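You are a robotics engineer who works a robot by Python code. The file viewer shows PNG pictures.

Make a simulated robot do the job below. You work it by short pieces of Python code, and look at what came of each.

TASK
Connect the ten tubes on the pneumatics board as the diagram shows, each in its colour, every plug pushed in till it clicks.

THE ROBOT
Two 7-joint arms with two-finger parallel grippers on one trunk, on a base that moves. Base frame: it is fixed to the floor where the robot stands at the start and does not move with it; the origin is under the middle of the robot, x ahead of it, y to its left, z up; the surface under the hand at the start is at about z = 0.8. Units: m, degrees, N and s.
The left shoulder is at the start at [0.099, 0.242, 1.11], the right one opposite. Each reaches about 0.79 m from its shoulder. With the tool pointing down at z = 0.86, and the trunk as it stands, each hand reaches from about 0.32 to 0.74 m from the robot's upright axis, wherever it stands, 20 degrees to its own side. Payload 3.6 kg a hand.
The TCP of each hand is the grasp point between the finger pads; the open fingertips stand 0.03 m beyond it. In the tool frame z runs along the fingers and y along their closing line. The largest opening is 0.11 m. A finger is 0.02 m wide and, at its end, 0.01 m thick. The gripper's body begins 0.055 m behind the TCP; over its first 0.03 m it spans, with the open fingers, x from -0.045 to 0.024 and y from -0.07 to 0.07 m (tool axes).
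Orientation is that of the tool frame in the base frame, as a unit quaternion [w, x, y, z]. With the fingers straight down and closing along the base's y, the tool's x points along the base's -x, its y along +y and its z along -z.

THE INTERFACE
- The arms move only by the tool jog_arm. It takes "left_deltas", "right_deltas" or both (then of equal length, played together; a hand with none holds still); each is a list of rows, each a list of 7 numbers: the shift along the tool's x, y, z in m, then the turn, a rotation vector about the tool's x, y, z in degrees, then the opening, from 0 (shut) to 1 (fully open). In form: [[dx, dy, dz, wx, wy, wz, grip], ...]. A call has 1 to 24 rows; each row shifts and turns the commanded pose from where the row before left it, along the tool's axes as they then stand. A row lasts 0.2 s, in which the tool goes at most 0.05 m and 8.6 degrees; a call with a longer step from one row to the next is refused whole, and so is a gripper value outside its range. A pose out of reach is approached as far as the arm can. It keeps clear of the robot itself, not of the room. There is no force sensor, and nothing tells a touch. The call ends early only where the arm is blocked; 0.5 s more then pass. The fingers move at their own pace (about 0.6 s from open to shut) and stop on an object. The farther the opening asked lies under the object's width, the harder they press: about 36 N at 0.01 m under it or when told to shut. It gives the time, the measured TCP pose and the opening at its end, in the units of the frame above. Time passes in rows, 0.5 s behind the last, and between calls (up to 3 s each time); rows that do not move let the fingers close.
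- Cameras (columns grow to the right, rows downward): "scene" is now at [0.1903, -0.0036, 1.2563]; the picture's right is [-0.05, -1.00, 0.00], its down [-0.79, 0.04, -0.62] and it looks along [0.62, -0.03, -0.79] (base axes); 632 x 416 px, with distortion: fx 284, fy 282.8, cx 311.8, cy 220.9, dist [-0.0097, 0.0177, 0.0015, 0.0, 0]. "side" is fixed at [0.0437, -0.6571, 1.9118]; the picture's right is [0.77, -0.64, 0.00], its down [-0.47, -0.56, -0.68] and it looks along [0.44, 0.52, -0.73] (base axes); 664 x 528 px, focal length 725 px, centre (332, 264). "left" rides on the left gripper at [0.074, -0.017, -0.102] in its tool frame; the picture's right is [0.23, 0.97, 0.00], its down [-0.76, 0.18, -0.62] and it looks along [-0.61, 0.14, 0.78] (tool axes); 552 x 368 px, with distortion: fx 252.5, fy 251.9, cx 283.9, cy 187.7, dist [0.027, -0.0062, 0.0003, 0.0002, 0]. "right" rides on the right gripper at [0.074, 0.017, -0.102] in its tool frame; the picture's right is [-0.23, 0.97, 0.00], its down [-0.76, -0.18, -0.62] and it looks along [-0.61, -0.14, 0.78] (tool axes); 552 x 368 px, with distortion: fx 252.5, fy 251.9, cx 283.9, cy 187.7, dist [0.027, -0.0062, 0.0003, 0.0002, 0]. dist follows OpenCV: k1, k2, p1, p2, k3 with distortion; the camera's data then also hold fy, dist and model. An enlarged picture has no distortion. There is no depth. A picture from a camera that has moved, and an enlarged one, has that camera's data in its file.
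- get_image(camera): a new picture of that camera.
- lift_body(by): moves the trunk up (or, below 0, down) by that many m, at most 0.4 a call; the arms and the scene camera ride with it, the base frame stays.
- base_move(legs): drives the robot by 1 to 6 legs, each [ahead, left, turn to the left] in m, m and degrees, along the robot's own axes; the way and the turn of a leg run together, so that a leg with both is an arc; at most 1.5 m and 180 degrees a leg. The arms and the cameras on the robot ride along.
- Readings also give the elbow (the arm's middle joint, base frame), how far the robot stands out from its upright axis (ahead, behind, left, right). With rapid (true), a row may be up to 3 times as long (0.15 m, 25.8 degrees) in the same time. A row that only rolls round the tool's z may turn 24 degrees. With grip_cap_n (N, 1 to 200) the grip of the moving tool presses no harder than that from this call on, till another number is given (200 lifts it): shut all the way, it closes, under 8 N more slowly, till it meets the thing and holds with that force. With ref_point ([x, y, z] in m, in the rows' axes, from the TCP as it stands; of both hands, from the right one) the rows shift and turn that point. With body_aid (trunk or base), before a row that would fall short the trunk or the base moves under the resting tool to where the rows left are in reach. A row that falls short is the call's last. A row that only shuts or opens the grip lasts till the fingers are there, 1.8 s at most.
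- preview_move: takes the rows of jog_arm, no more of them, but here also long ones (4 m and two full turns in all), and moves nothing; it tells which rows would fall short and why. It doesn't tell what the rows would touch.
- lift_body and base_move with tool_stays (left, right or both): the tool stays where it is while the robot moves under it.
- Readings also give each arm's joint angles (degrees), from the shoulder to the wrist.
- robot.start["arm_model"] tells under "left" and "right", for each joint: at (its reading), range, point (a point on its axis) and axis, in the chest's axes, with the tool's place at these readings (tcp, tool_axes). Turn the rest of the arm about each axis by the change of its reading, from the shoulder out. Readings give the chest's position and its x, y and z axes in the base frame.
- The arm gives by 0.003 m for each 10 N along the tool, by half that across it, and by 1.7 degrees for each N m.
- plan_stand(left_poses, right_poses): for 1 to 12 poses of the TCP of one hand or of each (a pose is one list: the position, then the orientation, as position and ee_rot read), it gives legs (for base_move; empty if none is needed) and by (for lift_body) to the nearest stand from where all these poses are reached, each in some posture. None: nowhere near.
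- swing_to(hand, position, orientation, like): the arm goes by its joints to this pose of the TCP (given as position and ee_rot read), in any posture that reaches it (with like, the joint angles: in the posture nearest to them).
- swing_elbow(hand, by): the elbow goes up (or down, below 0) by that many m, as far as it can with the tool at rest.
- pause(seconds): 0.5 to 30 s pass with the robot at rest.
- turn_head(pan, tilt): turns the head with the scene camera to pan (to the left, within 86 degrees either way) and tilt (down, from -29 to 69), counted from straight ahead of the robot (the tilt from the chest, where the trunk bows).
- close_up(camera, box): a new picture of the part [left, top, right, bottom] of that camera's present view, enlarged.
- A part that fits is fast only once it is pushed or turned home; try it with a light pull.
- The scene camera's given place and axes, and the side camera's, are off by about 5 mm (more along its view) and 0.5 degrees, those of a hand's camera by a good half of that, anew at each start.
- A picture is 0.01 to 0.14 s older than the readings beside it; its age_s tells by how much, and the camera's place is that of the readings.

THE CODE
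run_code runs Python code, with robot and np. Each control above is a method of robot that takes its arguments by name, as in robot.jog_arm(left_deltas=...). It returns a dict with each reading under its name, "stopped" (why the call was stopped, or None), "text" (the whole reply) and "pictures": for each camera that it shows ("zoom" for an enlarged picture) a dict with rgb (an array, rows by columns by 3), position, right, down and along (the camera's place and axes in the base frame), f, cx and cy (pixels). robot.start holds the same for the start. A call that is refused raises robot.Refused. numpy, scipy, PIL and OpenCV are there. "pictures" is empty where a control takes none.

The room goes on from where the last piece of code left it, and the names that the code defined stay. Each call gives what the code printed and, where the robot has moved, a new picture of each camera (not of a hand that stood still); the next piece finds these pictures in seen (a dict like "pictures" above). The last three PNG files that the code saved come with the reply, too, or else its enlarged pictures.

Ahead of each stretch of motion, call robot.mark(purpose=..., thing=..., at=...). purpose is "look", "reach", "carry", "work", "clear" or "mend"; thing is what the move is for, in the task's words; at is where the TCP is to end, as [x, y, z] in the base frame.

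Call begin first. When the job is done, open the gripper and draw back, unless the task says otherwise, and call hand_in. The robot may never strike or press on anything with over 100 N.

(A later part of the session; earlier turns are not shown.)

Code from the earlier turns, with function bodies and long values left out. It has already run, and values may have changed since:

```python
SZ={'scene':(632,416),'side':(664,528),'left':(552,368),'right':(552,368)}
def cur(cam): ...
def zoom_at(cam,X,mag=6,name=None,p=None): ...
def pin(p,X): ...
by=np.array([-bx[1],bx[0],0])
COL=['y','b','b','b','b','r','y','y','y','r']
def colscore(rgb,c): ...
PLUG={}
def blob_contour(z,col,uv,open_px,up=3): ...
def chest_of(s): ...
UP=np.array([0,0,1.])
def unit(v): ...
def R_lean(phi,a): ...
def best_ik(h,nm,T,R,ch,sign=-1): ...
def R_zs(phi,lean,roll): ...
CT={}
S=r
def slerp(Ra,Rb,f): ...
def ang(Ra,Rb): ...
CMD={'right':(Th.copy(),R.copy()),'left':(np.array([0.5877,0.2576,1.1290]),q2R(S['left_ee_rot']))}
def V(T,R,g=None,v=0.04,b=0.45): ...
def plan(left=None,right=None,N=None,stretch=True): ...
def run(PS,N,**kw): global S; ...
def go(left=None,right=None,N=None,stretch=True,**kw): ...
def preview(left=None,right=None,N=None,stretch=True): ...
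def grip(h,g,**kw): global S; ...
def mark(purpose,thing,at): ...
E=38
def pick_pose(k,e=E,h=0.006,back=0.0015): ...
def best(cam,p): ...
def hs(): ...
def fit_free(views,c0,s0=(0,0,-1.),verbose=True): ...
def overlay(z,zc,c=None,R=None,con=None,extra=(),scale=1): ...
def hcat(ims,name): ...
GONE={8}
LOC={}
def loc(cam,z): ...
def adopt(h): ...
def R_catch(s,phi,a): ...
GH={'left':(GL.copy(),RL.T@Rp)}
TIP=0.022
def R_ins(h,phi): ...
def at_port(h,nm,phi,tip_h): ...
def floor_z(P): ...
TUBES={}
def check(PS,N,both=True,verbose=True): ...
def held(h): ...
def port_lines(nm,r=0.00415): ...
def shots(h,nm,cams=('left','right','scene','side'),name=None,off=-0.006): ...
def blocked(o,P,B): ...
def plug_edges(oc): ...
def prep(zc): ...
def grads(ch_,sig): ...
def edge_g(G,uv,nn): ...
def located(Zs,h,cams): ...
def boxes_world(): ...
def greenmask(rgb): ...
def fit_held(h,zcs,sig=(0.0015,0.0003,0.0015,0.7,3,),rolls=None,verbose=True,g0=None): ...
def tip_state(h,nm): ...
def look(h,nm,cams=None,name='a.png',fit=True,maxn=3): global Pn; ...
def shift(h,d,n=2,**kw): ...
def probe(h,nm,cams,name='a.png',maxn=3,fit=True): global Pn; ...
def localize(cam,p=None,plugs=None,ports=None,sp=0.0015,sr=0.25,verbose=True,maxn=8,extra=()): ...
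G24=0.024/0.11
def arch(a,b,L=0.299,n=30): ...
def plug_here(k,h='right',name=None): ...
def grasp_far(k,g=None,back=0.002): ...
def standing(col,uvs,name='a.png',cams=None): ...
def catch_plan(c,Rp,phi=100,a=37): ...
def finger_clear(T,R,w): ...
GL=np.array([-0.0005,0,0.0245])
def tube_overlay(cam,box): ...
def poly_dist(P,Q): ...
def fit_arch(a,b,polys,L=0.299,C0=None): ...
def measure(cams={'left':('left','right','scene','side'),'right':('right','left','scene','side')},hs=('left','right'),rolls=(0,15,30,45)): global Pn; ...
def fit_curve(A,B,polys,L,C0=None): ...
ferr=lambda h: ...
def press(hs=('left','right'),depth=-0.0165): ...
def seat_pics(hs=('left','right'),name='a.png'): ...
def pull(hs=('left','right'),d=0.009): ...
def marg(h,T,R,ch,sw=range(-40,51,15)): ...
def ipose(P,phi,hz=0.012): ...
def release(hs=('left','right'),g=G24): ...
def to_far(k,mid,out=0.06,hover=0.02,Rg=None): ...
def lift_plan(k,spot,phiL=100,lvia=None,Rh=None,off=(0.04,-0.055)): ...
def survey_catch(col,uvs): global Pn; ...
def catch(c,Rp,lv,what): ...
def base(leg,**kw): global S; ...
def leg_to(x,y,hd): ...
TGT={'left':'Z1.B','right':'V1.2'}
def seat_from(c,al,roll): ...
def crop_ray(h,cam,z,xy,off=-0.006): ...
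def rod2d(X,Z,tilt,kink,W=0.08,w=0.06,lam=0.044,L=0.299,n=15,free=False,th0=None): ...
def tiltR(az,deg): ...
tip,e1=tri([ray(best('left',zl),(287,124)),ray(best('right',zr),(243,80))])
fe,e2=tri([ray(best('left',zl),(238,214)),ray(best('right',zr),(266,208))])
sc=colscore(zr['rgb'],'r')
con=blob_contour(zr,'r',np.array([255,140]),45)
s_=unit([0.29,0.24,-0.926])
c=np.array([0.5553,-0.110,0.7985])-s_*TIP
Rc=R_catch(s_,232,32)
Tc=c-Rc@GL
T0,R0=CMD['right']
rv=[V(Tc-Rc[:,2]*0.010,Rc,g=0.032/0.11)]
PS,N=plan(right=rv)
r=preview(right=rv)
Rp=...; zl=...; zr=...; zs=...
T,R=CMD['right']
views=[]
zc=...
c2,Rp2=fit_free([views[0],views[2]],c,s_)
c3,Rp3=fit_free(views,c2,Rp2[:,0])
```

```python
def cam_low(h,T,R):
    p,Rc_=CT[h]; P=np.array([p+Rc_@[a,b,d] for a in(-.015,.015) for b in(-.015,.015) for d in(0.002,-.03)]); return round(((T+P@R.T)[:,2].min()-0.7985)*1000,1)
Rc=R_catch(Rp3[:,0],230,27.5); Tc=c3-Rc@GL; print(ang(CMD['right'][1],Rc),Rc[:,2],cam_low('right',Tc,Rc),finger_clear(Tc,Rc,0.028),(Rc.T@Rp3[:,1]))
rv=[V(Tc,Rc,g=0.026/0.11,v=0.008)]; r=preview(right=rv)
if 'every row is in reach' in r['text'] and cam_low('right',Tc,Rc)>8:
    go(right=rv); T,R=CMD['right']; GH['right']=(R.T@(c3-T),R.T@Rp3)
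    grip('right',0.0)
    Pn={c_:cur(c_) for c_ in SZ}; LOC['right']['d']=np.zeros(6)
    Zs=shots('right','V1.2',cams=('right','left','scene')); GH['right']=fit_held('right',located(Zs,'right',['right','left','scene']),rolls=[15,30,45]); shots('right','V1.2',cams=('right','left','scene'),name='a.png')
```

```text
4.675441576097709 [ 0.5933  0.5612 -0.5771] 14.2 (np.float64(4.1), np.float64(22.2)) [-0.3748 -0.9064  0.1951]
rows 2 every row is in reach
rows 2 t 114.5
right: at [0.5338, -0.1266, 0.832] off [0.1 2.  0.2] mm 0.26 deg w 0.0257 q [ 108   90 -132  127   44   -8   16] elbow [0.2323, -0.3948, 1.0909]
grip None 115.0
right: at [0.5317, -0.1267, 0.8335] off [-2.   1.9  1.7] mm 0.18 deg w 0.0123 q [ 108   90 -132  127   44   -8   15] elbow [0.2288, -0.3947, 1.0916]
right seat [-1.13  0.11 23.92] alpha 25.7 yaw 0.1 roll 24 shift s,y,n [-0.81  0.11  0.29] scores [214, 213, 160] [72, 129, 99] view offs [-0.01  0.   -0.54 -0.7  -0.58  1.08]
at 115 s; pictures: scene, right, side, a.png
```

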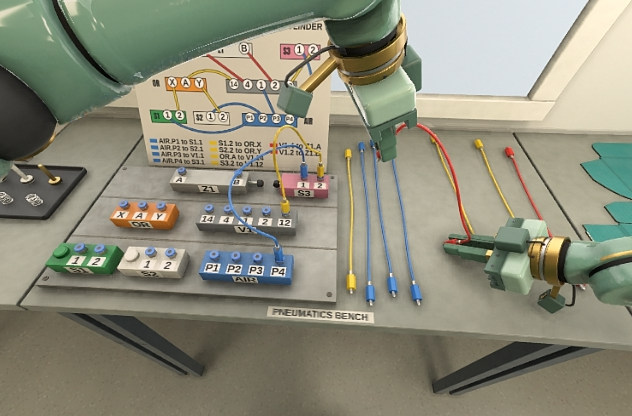

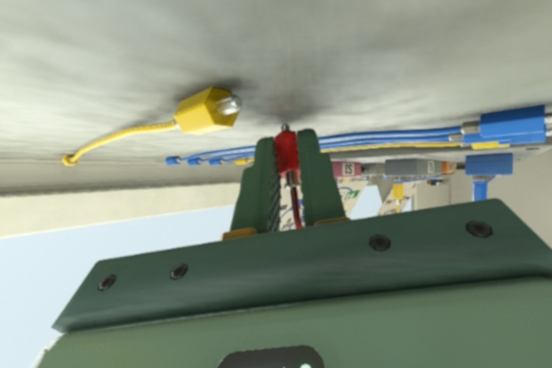

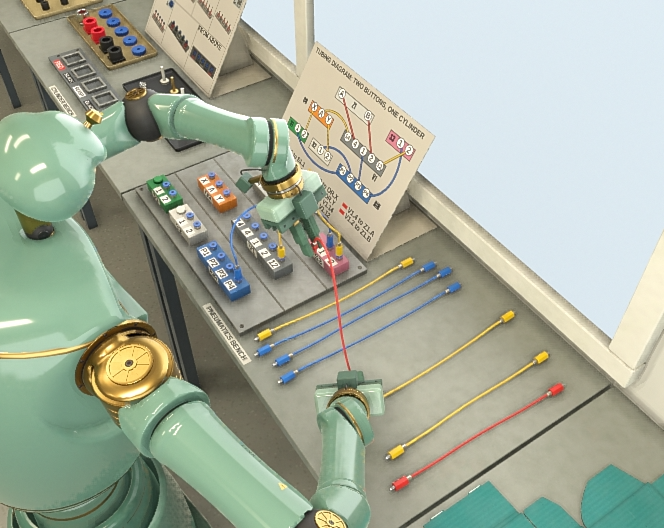

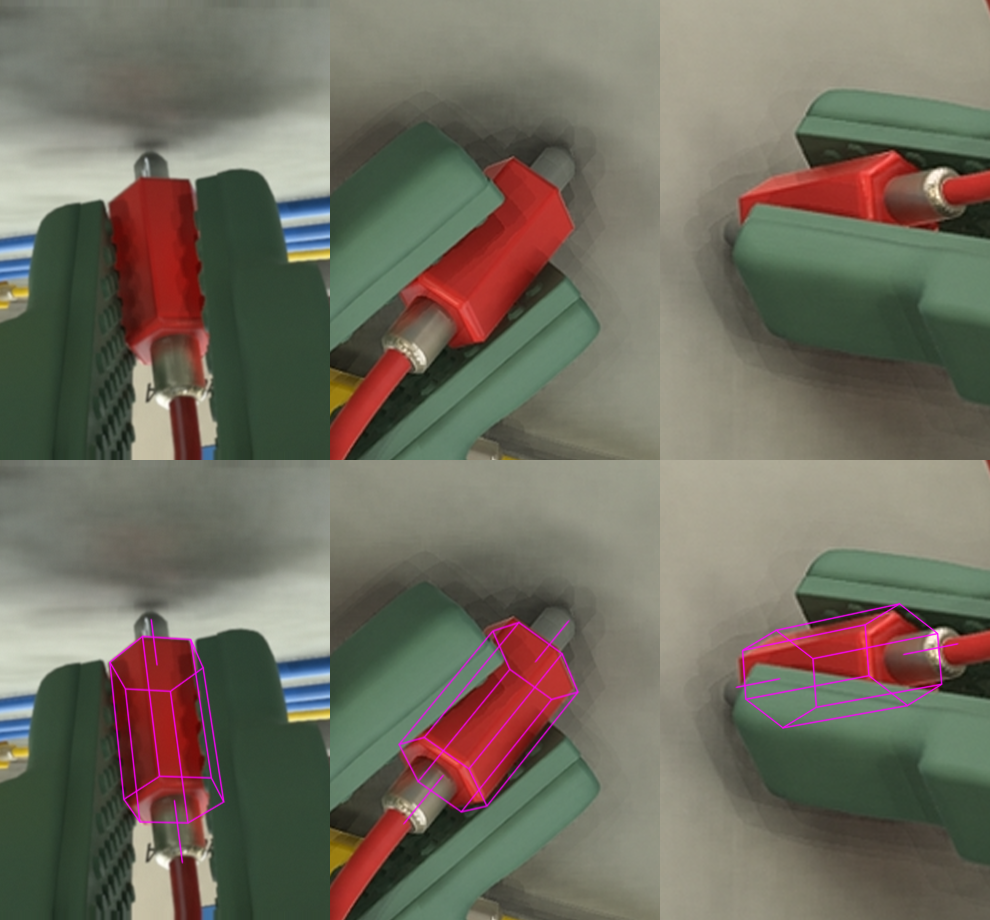

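```python
PHI={'left':105,'right':190}
TLh,RLh=at_port('left','Z1.B',105,0.012); TRh,RRh=at_port('right','V1.2',190,0.012)
T0l,R0l=CMD['left']; T0,R0=CMD['right']; print(ang(R0,RRh),ang(R0l,RLh)); side=by*0.108
RRm=R_ins('right',205)
rv=[V(T0+[0,0.005,0.06],slerp(R0,RRm,0.25),v=0.025),V([0.54,0.0,1.07],RRm),V([0.57,0.24,1.11],slerp(RRm,RRh,0.5)),V(TRh+side+UP*0.11,RRh),V(TRh+side,RRh,v=0.03)]
lv=[V(T0l+[0.01,0.03,0.04],slerp(R0l,RLh,0.5),v=0.013),V([0.61,0.18,1.10],RLh,v=0.026),V([0.69,0.37,1.09],RLh,v=0.036),V(TLh+side+UP*0.08,RLh,v=0.032),V(TLh+side,RLh,v=0.022)]
PS,N=plan(lv,rv); o=check(PS,N); print(np.c_[np.round(o).astype(int),np.round(np.array([p[0] for p in PS['left']])*1000).astype(int),np.round(np.array([p[0] for p in PS['right']])*1000).astype(int)]); r=preview(lv,rv)
```

```text
51.32571061812977 18.665733619905904
hands apart min 45 | ferrules apart max 246 end 126 | left: over things 26 diagram 78 tubes 61 | right: over things 6 diagram 174 tubes 7
[[ 196  246  193  252  113    6  301  269  580   53 1037  534 -128  844]
 [ 187  240  203  254  113   29  304  266  582   60 1047  534 -125  868]
 [ 172  228  214  256  114   55  303  258  585   68 1057  534 -116  894]
 [ 156  215  224  256  109   83  302  246  588   80 1067  535 -100  923]
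 [ 143  202  211  257   98  112  302  234  592   98 1076  536  -81  953]
 [ 133  191  203  257   84  144  303  223  597  119 1083  537  -59  985]
 [ 128  182  210  258   72  173  304  207  602  143 1090  538  -35 1015]
 [ 118  175  215  256   62  199  304  186  610  170 1094  541   -6 1041]
 [ 108  170  218  251   61  219  302  159  620  199 1096  544   26 1062]
 [ 101  167  218  244   67  234  300  133  631  229 1097  548   62 1077]
 [  97  165  217  236   81  206  298  109  644  261 1096  552   99 1086]
 [  96  165  215  226  103  212  299   91  658  293 1094  557  138 1093]
 [  94  165  211  214  129  216  300   81  672  325 1089  563  176 1097]
 [  91  163  201  200  142  215  297   75  686  353 1079  570  214 1096]
 [  84  158  183  181  151  206  288   76  700  377 1061  580  250 1087]
 [  73  149  157  159  153  185  270   81  712  390 1035  592  280 1066]
 [  62  139  130  138  156  158  248   69  722  400 1008  605  303 1038]
 [  53  131  104  120  161  128  227   57  729  406  983  613  319 1009]
 [  48  127   80  106  164   97  210   50  732  409  959  617  326  978]
 [  47  126   59   94  165   68  195   45  732  409  937  618  327  949]
 [  46  126   37   84  158   39  181   20  732  409  915  618  327  920]
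 [  45  126   26   78  156   24  174    7  732  409  905  618  327  905]]
rows 22 every row is in reach
at 115 s; pictures: scene, side
```

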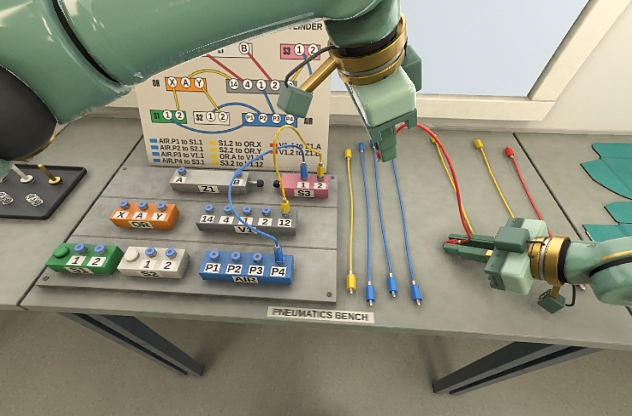

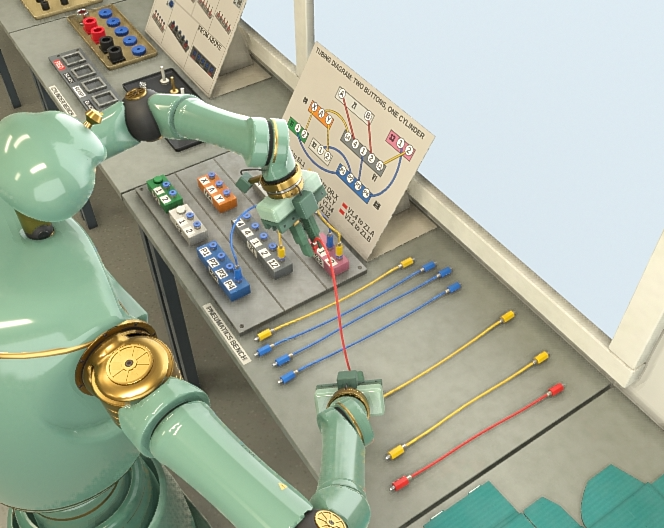

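```python
mark('carry','red tube to V1.2 and Z1.B',TRh)
run(PS,N)
measure()
```

```text
rows 22 t 120.6
left: at [0.7285, 0.411, 0.9075] off [-3.9  1.6  2.9] mm 0.51 deg w 0.0134 q [ 81  35 -55  59 126 -97 -31] elbow [0.4135, 0.5703, 1.0259]
right: at [0.615, 0.3277, 0.9048] off [-2.6  0.8 -0.2] mm 0.24 deg w 0.0117 q [ 117  -17 -115   69  108  -75  104] elbow [0.4716, 0.0491, 1.1692]
left seen [(7, 'N'), 'Z1.A', 'V1.14', 'Z1.B'] dropped [] rms 0.17 
   true-cmd mm [-2.8  1.6  2.1] deg [ 0.12  0.16 -0.2 ]
right seen [(1, 'F'), (3, 'F'), 'V1.4', 'V1.14', 'V1.1', 'V1.2', 'OR.Y', 'OR.A', 'OR.X', 'Z1.A'] dropped [] rms 0.28 
   true-cmd mm [-1.9  1.2 -1.2] deg [-0.05 -0.12  0.12]
left seat [ 0.14  0.1  25.8 ] alpha 37.7 yaw 0.2 roll 6 shift s,y,n [-0.21  0.1  -0.59] scores [181, 181, 163, 155] [127, 49, 0, 106] view offs [ 0.   -0.   -0.05  0.01  0.01 -0.01  0.08 -0.25]
    left Z1.B tip - port mm [  8.7 109.5  14.3] axis [-0.004 -0.003 -1.   ]
right seat [-2.08  0.03 24.58] alpha 25.9 yaw -0.0 roll 31 shift s,y,n [0.18 0.03 1.14] scores [145, 122, 152, 152] [79, 109, 36, 0] view offs [-0.    0.    0.03 -0.11 -0.02  0.14  0.    0.  ]
    right V1.2 tip - port mm [ 11.  108.6  10.7] axis [-0.001 -0.003 -1.   ]
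at 121 s; pictures: scene, right, left, side, a.png, b.png
```

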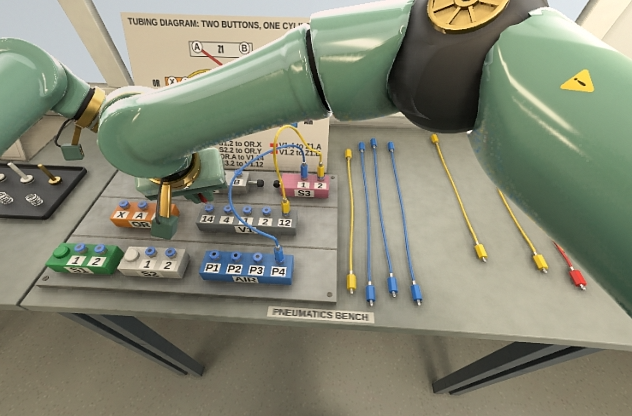

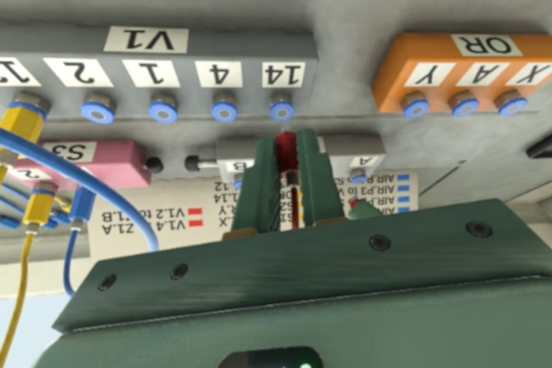

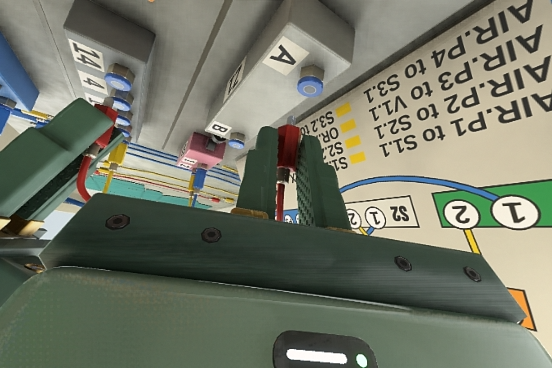

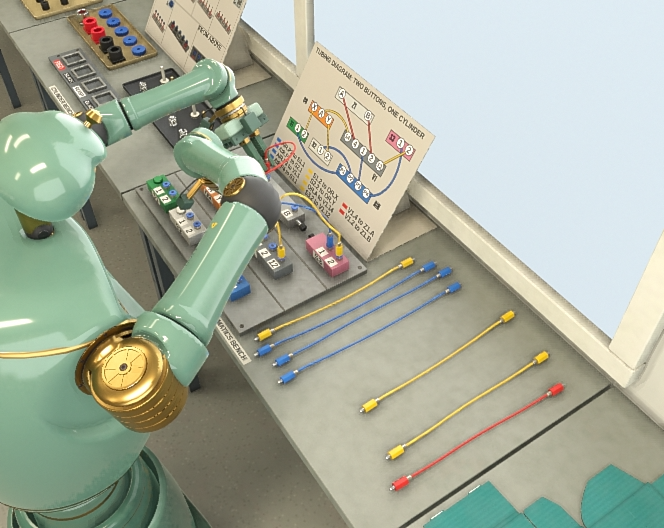

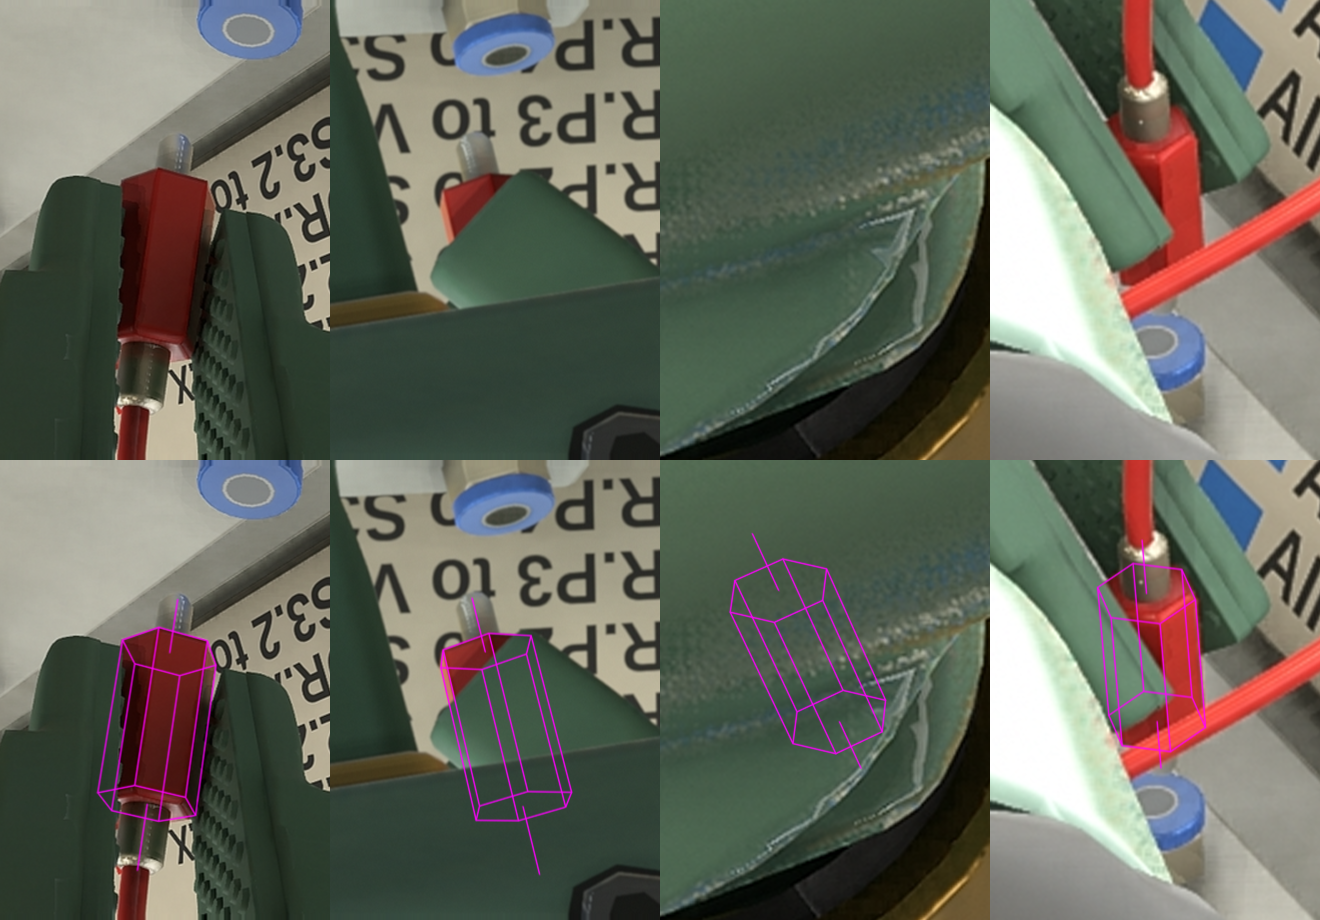

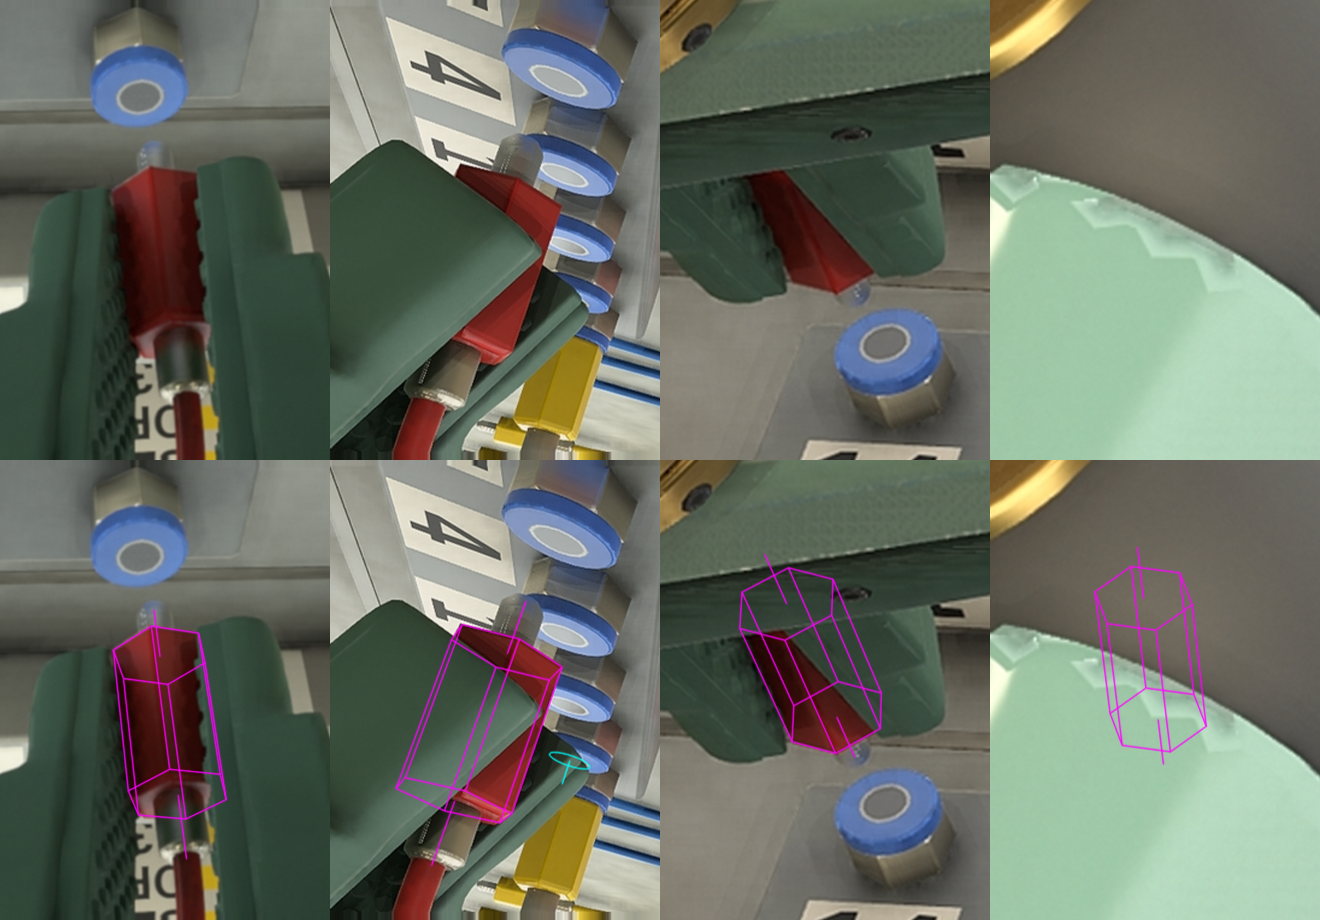

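```python
import inspect
P_={c:cur(c) for c in SZ}
hcat([P_['scene']['rgb'],P_['side']['rgb']],'a.png'); hcat([P_['left']['rgb'],P_['right']['rgb']],'b.png')
print(S['text'])
```

```text
time_s: 120.6
left_position: [0.7285, 0.411, 0.9075]
left_ee_rot: [0.254, 0.575, 0.751, -0.2]
left_width: 0.0134
left_joint angles: [81.3, 34.6, -54.8, 59.4, 125.5, -96.7, -31.3]
left_elbow: [0.4135, 0.5703, 1.0259]
right_position: [0.615, 0.3277, 0.9048]
right_ee_rot: [0.223, -0.087, 0.971, 0.018]
right_width: 0.0117
right_joint angles: [117.1, -17.2, -114.7, 69.4, 107.5, -74.6, 103.9]
right_elbow: [0.4716, 0.0491, 1.1692]
left joints allow a turn about the tool's z of: [150.0, -220.0]
right joints allow a turn about the tool's z of: [70.0, -280.0]
trunk travel left (down, up): [-0.226, 0.537]
robot x, y, heading: [0.0795, 0.1511, 3.3]
stands out: [0.715, 0.328, 0.473, 0.308]
chest position: [0.1593, 0.1565, 1.1127]
chest axes: [[0.9737, 0.0496, -0.2223], [-0.051, 0.9987, -0.0002], [0.222, 0.0115, 0.975]]
head pan, tilt: [-5.0, 52.0]
at 121 s; pictures: a.png, b.png
```

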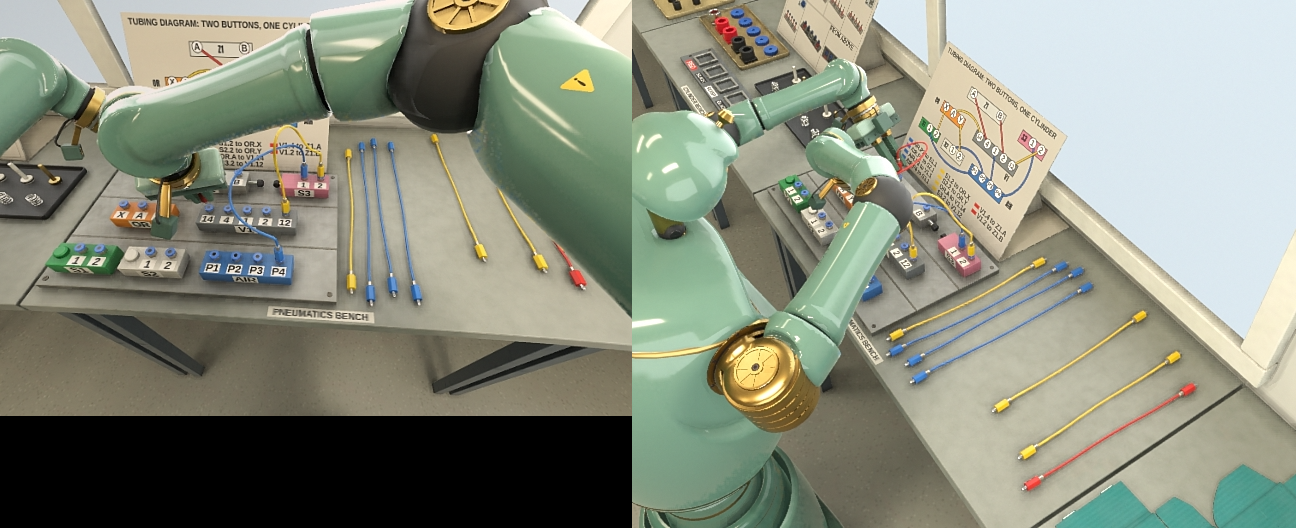

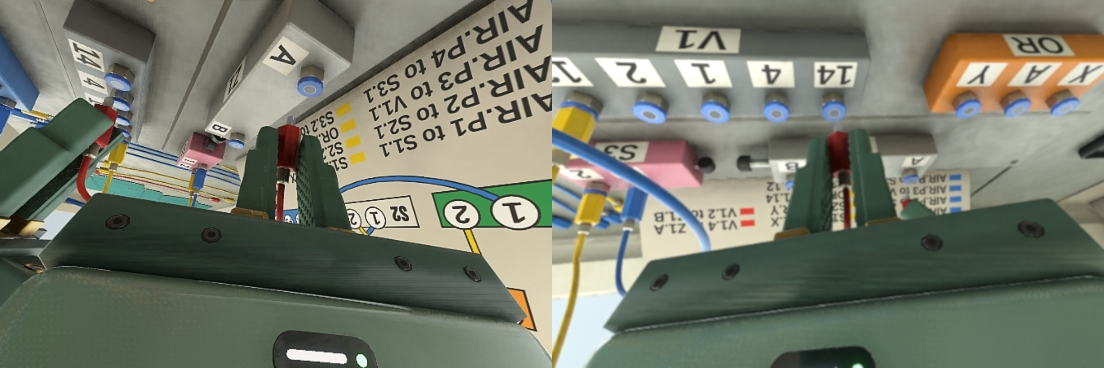

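```python
print(TGT,PHI)
vs={h:[V(*at_port(h,TGT[h],PHI[h],0.012),v=0.02)] for h in('left','right')}
for h in vs: print(h,CMD[h][0],vs[h][0]['T'],ang(CMD[h][1],vs[h][0]['R']), tip_state(h,TGT[h]))
PS,N=plan(**vs); o=check(PS,N); print(np.round(o)); preview(**vs);
print(np.round(TUBES['B4'][::4],3))
```

```text
{'left': 'Z1.B', 'right': 'V1.2'} {'left': 105, 'right': 190}
left [0.7296 0.411  0.9067] [0.7208 0.3013 0.9045] 0.26810797629772737 [  8.7226 109.5216  14.2708]
right [0.6156 0.3281 0.9039] [0.6046 0.2194 0.9052] 0.3808352443509949 [ 10.979  108.61    10.6874]
hands apart min 45 | ferrules apart max 126 end 126 | left: over things 26 diagram 79 tubes 59 | right: over things 23 diagram 175 tubes -16
[[ 45. 125.  28.  82. 148.  23. 175.   7.]
 [ 46. 125.  28.  81. 131.  23. 175.   9.]
 [ 46. 125.  27.  81. 114.  24. 175.  -6.]
 [ 46. 125.  27.  80.  98.  24. 175.   1.]
 [ 46. 125.  27.  79.  82.  24. 175. -16.]
 [ 46. 126.  26.  79.  67.  24. 175.  -6.]
 [ 46. 126.  26.  79.  59.  24. 175.  -9.]]
rows 7 every row is in reach
[[0.71  0.149 0.862]
 [0.708 0.147 0.897]
 [0.702 0.153 0.923]
 [0.688 0.165 0.942]
 [0.672 0.185 0.951]
 [0.657 0.206 0.954]
 [0.64  0.228 0.953]
 [0.621 0.247 0.949]
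 [0.599 0.261 0.942]
 [0.574 0.263 0.932]
 [0.55  0.256 0.924]
 [0.529 0.239 0.919]
 [0.518 0.216 0.91 ]
 [0.515 0.199 0.891]]
at 121 s; pictures: scene, side
```

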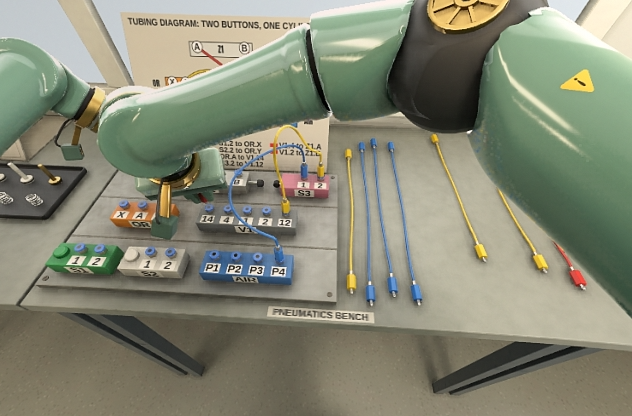

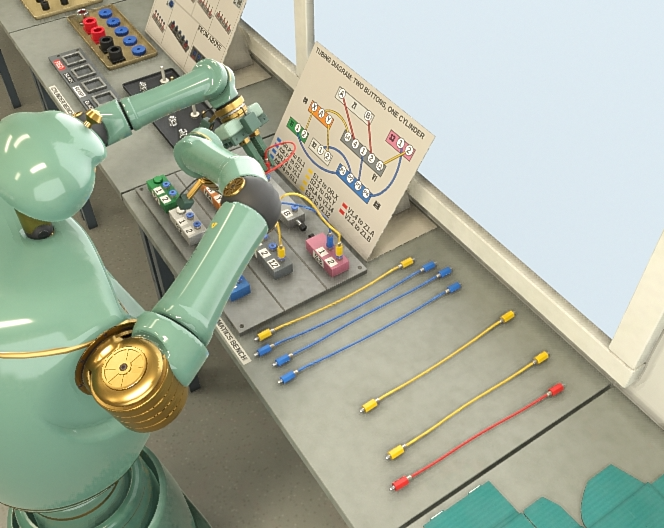

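```python
mark('carry','red tube to V1.2 and Z1.B',vs['right'][0]['T'])
run(PS,N); measure()
```

```text
rows 7 t 122.5
left: at [0.7217, 0.2995, 0.9033] off [ 0.9 -1.8 -1.2] mm 0.37 deg w 0.0134 q [ 80  28 -58  69 116 -88 -20] elbow [0.43, 0.5341, 1.0141]
right: at [0.6067, 0.2203, 0.9081] off [2.1 0.9 2.9] mm 0.31 deg w 0.0117 q [ 123    2 -118   97   99  -71  113] elbow [0.4883, -0.0511, 1.2026]
left seen ['Z1.B', 'V1.1', 'V1.2'] dropped [] rms 0.37 
   true-cmd mm [ 2.1 -1.1 -2.6] deg [-0.05 -0.02  0.33]
right seen [(1, 'F'), (2, 'F'), (3, 'F'), 'V1.2', 'V1.1', 'V1.4', 'V1.14', 'Z1.B', 'Z1.A'] dropped [] rms 0.15 
   true-cmd mm [0.7 0.6 1.3] deg [-0.02 -0.1  -0.12]
left seat [-0.04  0.09 26.05] alpha 38.2 yaw -0.0 roll 7 shift s,y,n [0.08 0.09 0.3 ] scores [133, 132, 110, 117] [130, 62, 0, 25] view offs [ 0.    0.    0.34  0.07  0.   -0.    0.17  0.32]
    left Z1.B tip - port mm [ 2.1 -1.3  9.4] axis [-0.005  0.007 -1.   ]
right seat [-2.1  -0.   24.64] alpha 25.9 yaw -0.1 roll 31 shift s,y,n [ 0.05 -0.    0.05] scores [129, 148, 154, 155] [78, 107, 50, 0] view offs [-0.    0.    0.08  0.01  0.02  0.53  0.    0.  ]
    right V1.2 tip - port mm [ 0.8  0.5 13.3] axis [ 0.001 -0.001 -1.   ]
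at 123 s; pictures: scene, right, left, side, a.png, b.png
```

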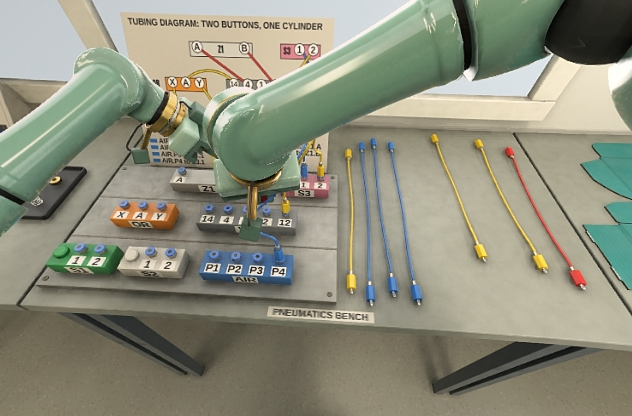

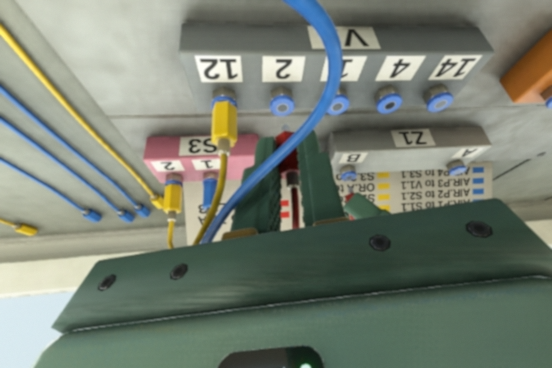

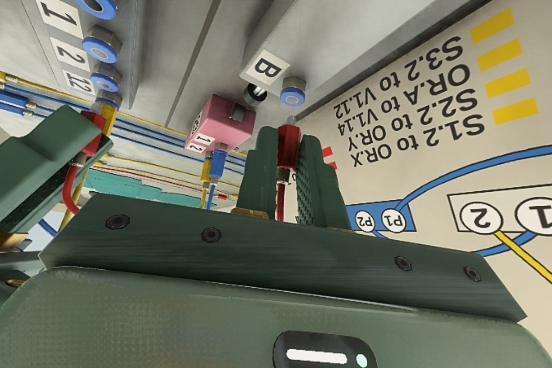

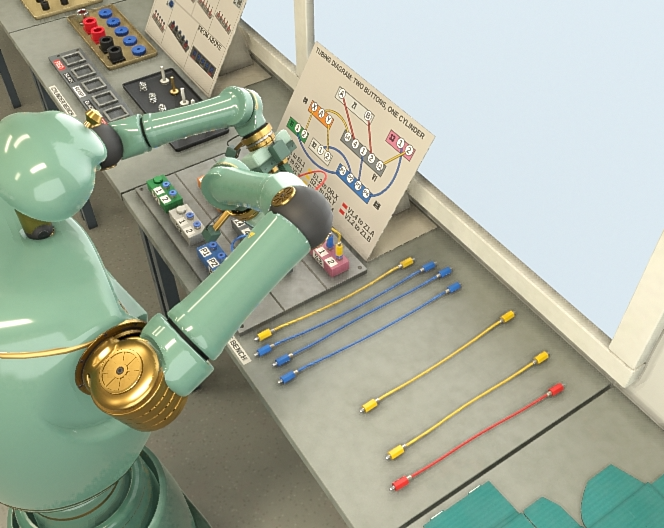

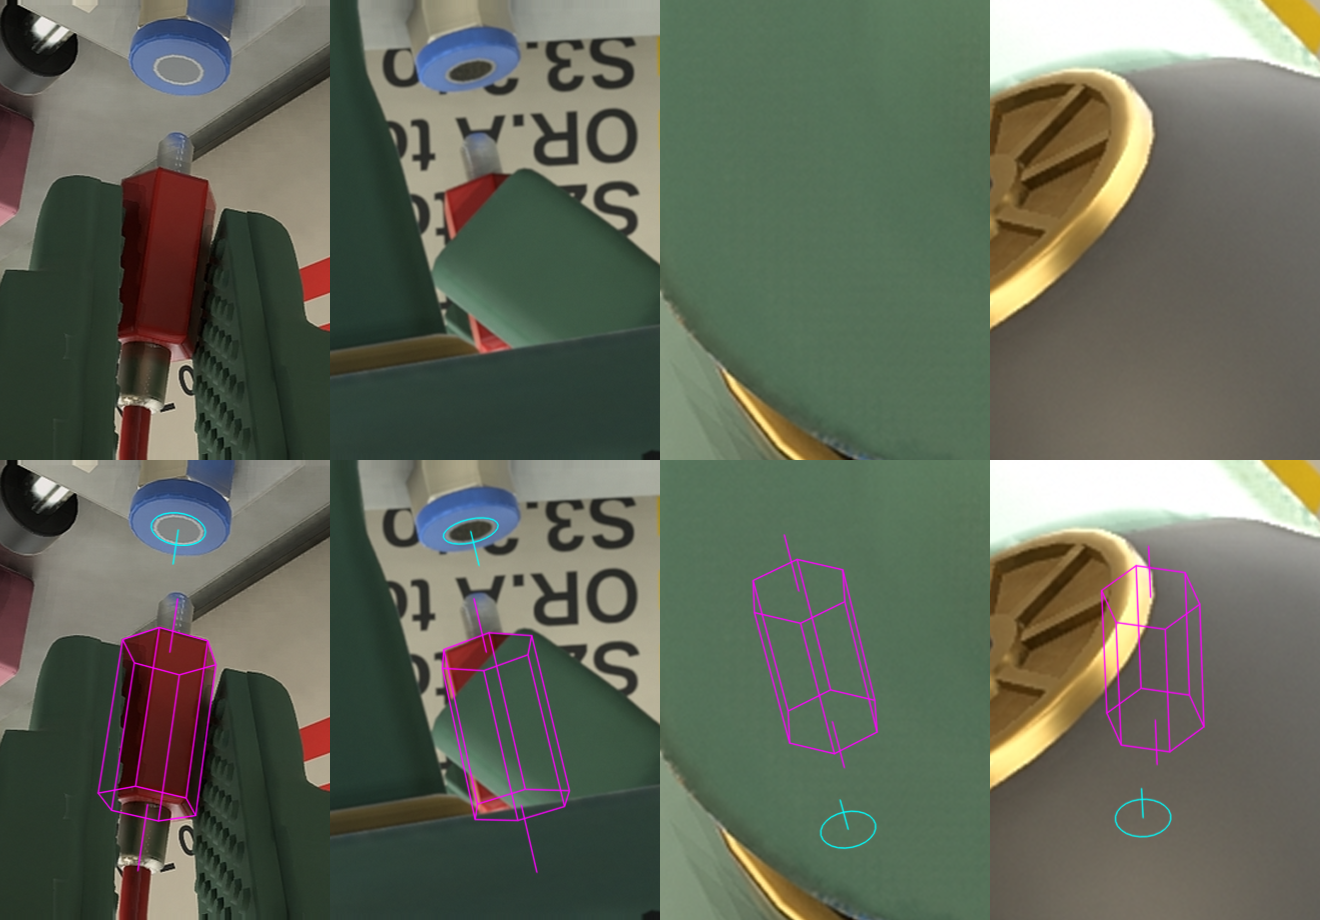

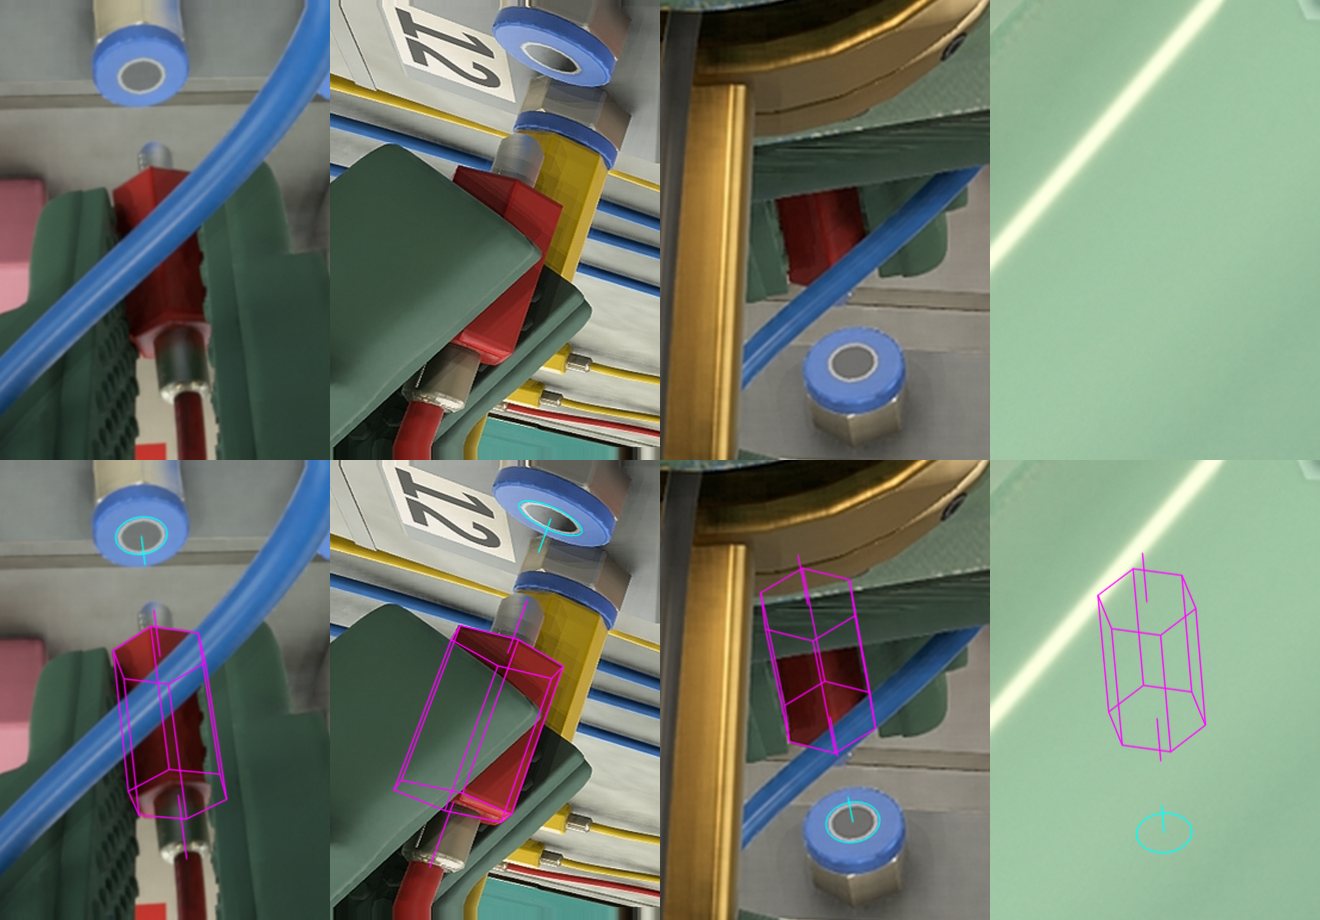

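```python
press(); seat_pics()
```

```text
rows 8 t 124.6
left: at [0.7199, 0.3013, 0.8839] off [-0.8 -0.5  8. ] mm 0.82 deg w 0.0134 q [ 77  28 -57  69 114 -85 -24] elbow [0.4249, 0.5337, 1.001]
right: at [0.6045, 0.2187, 0.8837] off [-0.  -0.7  7. ] mm 0.92 deg w 0.0117 q [ 120    1 -120   97   94  -70  115] elbow [0.4928, -0.047, 1.1908]
left seen ['V1.4', 'V1.1'] dropped [] rms 0.12 
   true-cmd mm [0.  0.3 5.3] deg [-0.08  0.02 -0.01]
     left Z1.B tip - port mm [ -0.    0.3 -11.2]
right seen [(1, 'F'), 'V1.1', 'V1.4', 'V1.14'] dropped [] rms 0.3 
   true-cmd mm [-0.3  0.2  6.2] deg [-0.05 -0.72 -0.17]
     right V1.2 tip - port mm [  0.3   0.1 -10.1]
at 125 s; pictures: scene, right, left, side, a.png
```

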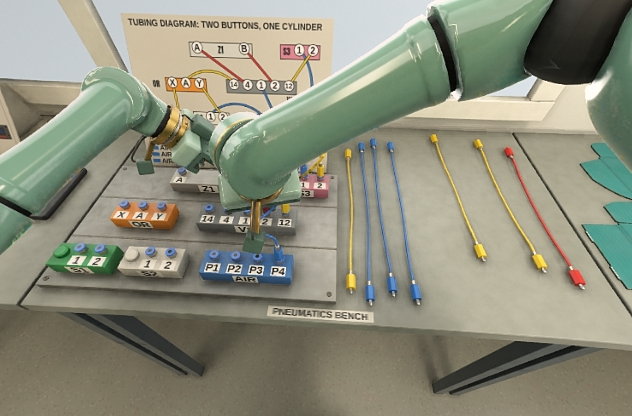

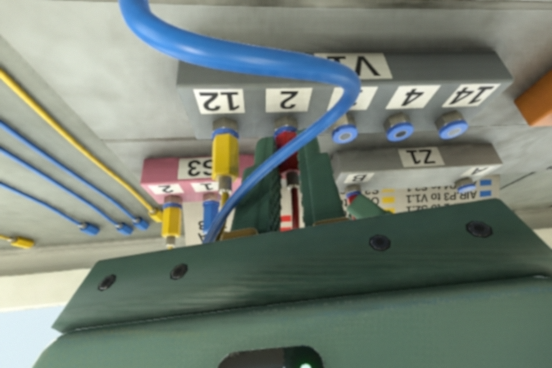

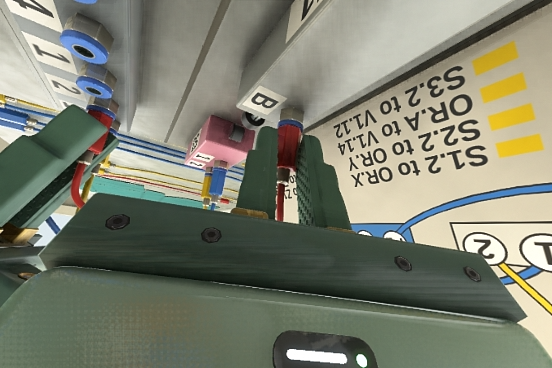

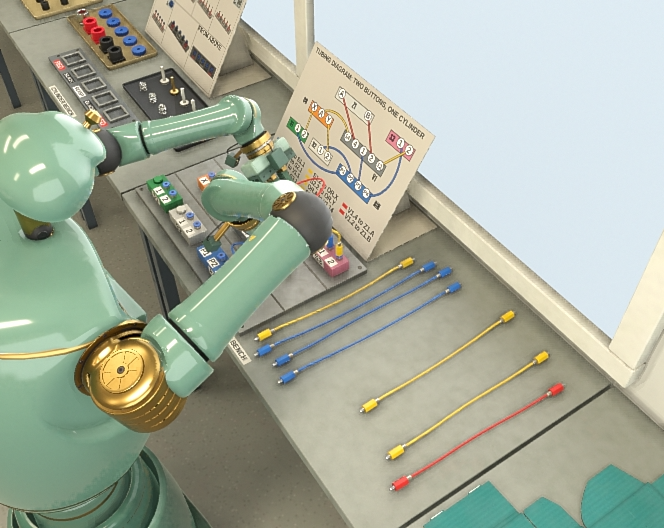

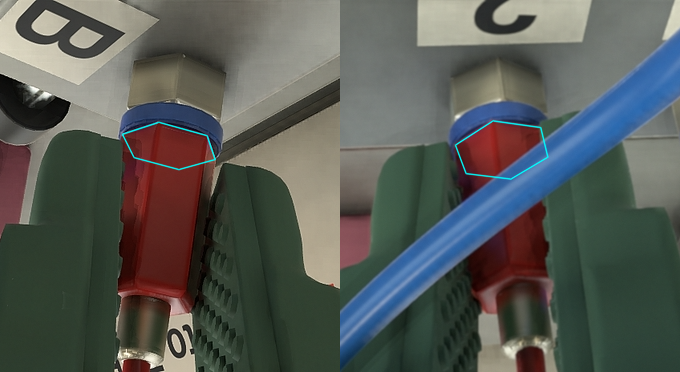

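```python
pull(); seat_pics()
```

```text
rows 3 t 125.4
left: at [0.7203, 0.3009, 0.8841] off [-0.4 -0.9 -0.8] mm 0.36 deg w 0.0134 q [ 78  28 -58  69 114 -86 -22] elbow [0.4271, 0.532, 1.0007]
right: at [0.605, 0.2188, 0.8839] off [ 0.5 -0.6 -1.8] mm 0.40 deg w 0.0117 q [ 121    1 -119   97   96  -70  114] elbow [0.4902, -0.0475, 1.1903]
left seen ['V1.4', 'V1.1'] dropped [] rms 0.15 
   true-cmd mm [-0.4 -0.9 -3.2] deg [ 0.08 -0.01  0.03]
     left Z1.B tip - port mm [ -0.4  -0.8 -10.7]
right seen [(1, 'F'), (2, 'F'), 'V1.1', 'V1.4', 'V1.14', 'Z1.A'] dropped [] rms 0.19 
   true-cmd mm [ 0.1  0.2 -2.8] deg [-0.1  -0.15 -0.07]
     right V1.2 tip - port mm [  0.2   0.1 -10.3]
at 125 s; pictures: scene, side, a.png
```

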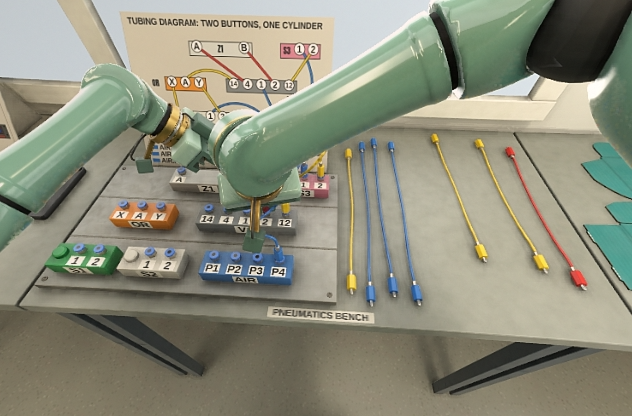

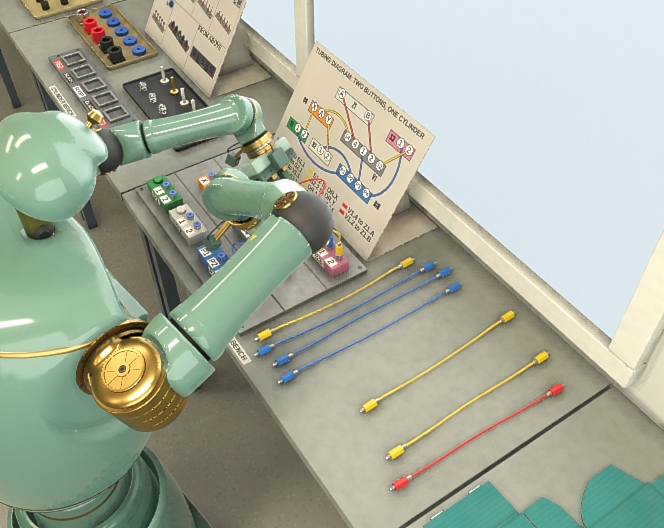

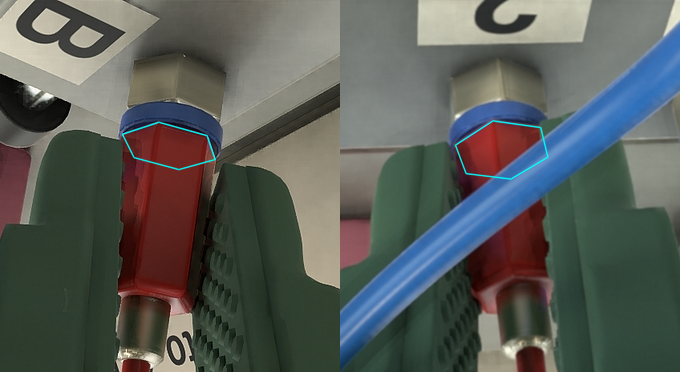

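```python
TUBES['R1']=arch('V1.2','Z1.B',0.299)
for k in PLUG:
    if k[0] not in GONE: print(k,COL[k[0]],np.round(PLUG[k]['c'],4),np.round(np.degrees(np.arctan2(PLUG[k]['s'][1],PLUG[k]['s'][0])),1))
k=(9,'F'); ch=chest_of(S)
best_ik('right','F9',*pick_pose(k),ch)
print(CMD['right'][0],CMD['left'][0],G24,GL,E)
for spot in [(0.47,-0.09),(0.50,-0.09),(0.52,-0.09),(0.50,-0.075),(0.54,-0.09)]:
    for phi in (105,115,125):
        RL=R_lean(phi,38); TL=np.array([*spot,0.82])-RL@GL
        best_ik('left',f'{spot} {phi}',TL,RL,ch)
Rh=R_zs(200,30,-60)
for c in [(0.53,-0.385,1.09),(0.52,-0.165,1.07),(0.55,-0.165,1.07)]:
    best_ik('right',str(c),np.array(c)-Rh@np.array([-0.003,0,0.026]),Rh,ch)
```

```text
(0, 'N') y [0.4861 0.0764 0.8049] 173.5
(0, 'F') y [0.8259 0.0381 0.8049] -6.4
(1, 'N') b [0.4641 0.0473 0.8049] 173.2
(1, 'F') b [0.8535 0.0013 0.8049] -7.1
(2, 'N') b [0.4775 0.0073 0.8049] 174.4
(2, 'F') b [ 0.8677 -0.0314  0.8049] -6.0
(3, 'N') b [ 0.4617 -0.0293  0.8049] 173.7
(3, 'F') b [ 0.8514 -0.0724  0.8049] -6.4
(6, 'N') y [ 0.5358 -0.1695  0.8049] 175.9
(6, 'F') y [ 0.877  -0.1925  0.8049] -3.8
(7, 'N') y [ 0.5094 -0.2654  0.8049] 174.9
(7, 'F') y [ 0.8501 -0.2974  0.8049] -5.7
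(9, 'N') r [ 0.4768 -0.3108  0.8049] 172.0
(9, 'F') r [ 0.8154 -0.3592  0.8049] -8.2
right F9       sw -60..40 best 20 margin 41 [  91   59 -106   62   64  -19 -130]
[0.6045 0.2194 0.8857] [0.7207 0.3018 0.8849] 0.2181818181818182 [-0.0005  0.      0.0245] 38
left (0.47, -0.09) 105 sw -60..40 best -20 margin 13 [ 78 -10 -91  91  69 -70  45]
left (0.47, -0.09) 115 sw -60..30 best -20 margin 11 [ 78 -12 -92  92  63 -76  62]
left (0.47, -0.09) 125 sw -60..20 best -30 margin 8 [ 70 -15 -88  93  57 -88  73]
left (0.5, -0.09) 105 sw -60..40 best -20 margin 13 [ 79 -10 -89  85  72 -67  38]
left (0.5, -0.09) 115 sw -60..30 best -20 margin 11 [ 78 -12 -90  87  65 -72  55]
left (0.5, -0.09) 125 sw -60..30 best -20 margin 9 [ 78 -14 -92  88  61 -79  71]
left (0.52, -0.09) 105 sw -60..40 best -20 margin 12 [ 79 -11 -88  81  74 -65  33]
left (0.52, -0.09) 115 sw -60..30 best -20 margin 11 [ 79 -12 -89  84  66 -70  51]
left (0.52, -0.09) 125 sw -60..30 best -20 margin 9 [ 78 -14 -90  85  61 -76  67]
left (0.5, -0.075) 105 sw -60..40 best -20 margin 15 [ 79  -8 -89  89  72 -68  39]
left (0.5, -0.075) 115 sw -60..40 best -20 margin 14 [ 78  -9 -90  91  65 -73  56]
left (0.5, -0.075) 125 sw -60..30 best -20 margin 12 [ 78 -11 -91  92  61 -80  72]
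left (0.54, -0.09) 105 sw -60..40 best -20 margin 12 [ 80 -11 -87  77  77 -64  28]
left (0.54, -0.09) 115 sw -60..30 best -20 margin 11 [ 79 -12 -88  80  68 -68  46]
left (0.54, -0.09) 125 sw -60..30 best -20 margin 9 [ 79 -14 -89  81  62 -74  62]
right (0.53, -0.385, 1.09) sw -50..30 best -30 margin 23 [ 133   98  -83   96  141 -121  -34]
right (0.52, -0.165, 1.07) sw -40..40 best -40 margin 11 [  57   69    1  133  147 -141   27]
right (0.55, -0.165, 1.07) sw -40..50 best -40 margin 16 [  63   66   -7  128  143 -142   24]
at 125 s; pictures: none, as the robot has not moved
```

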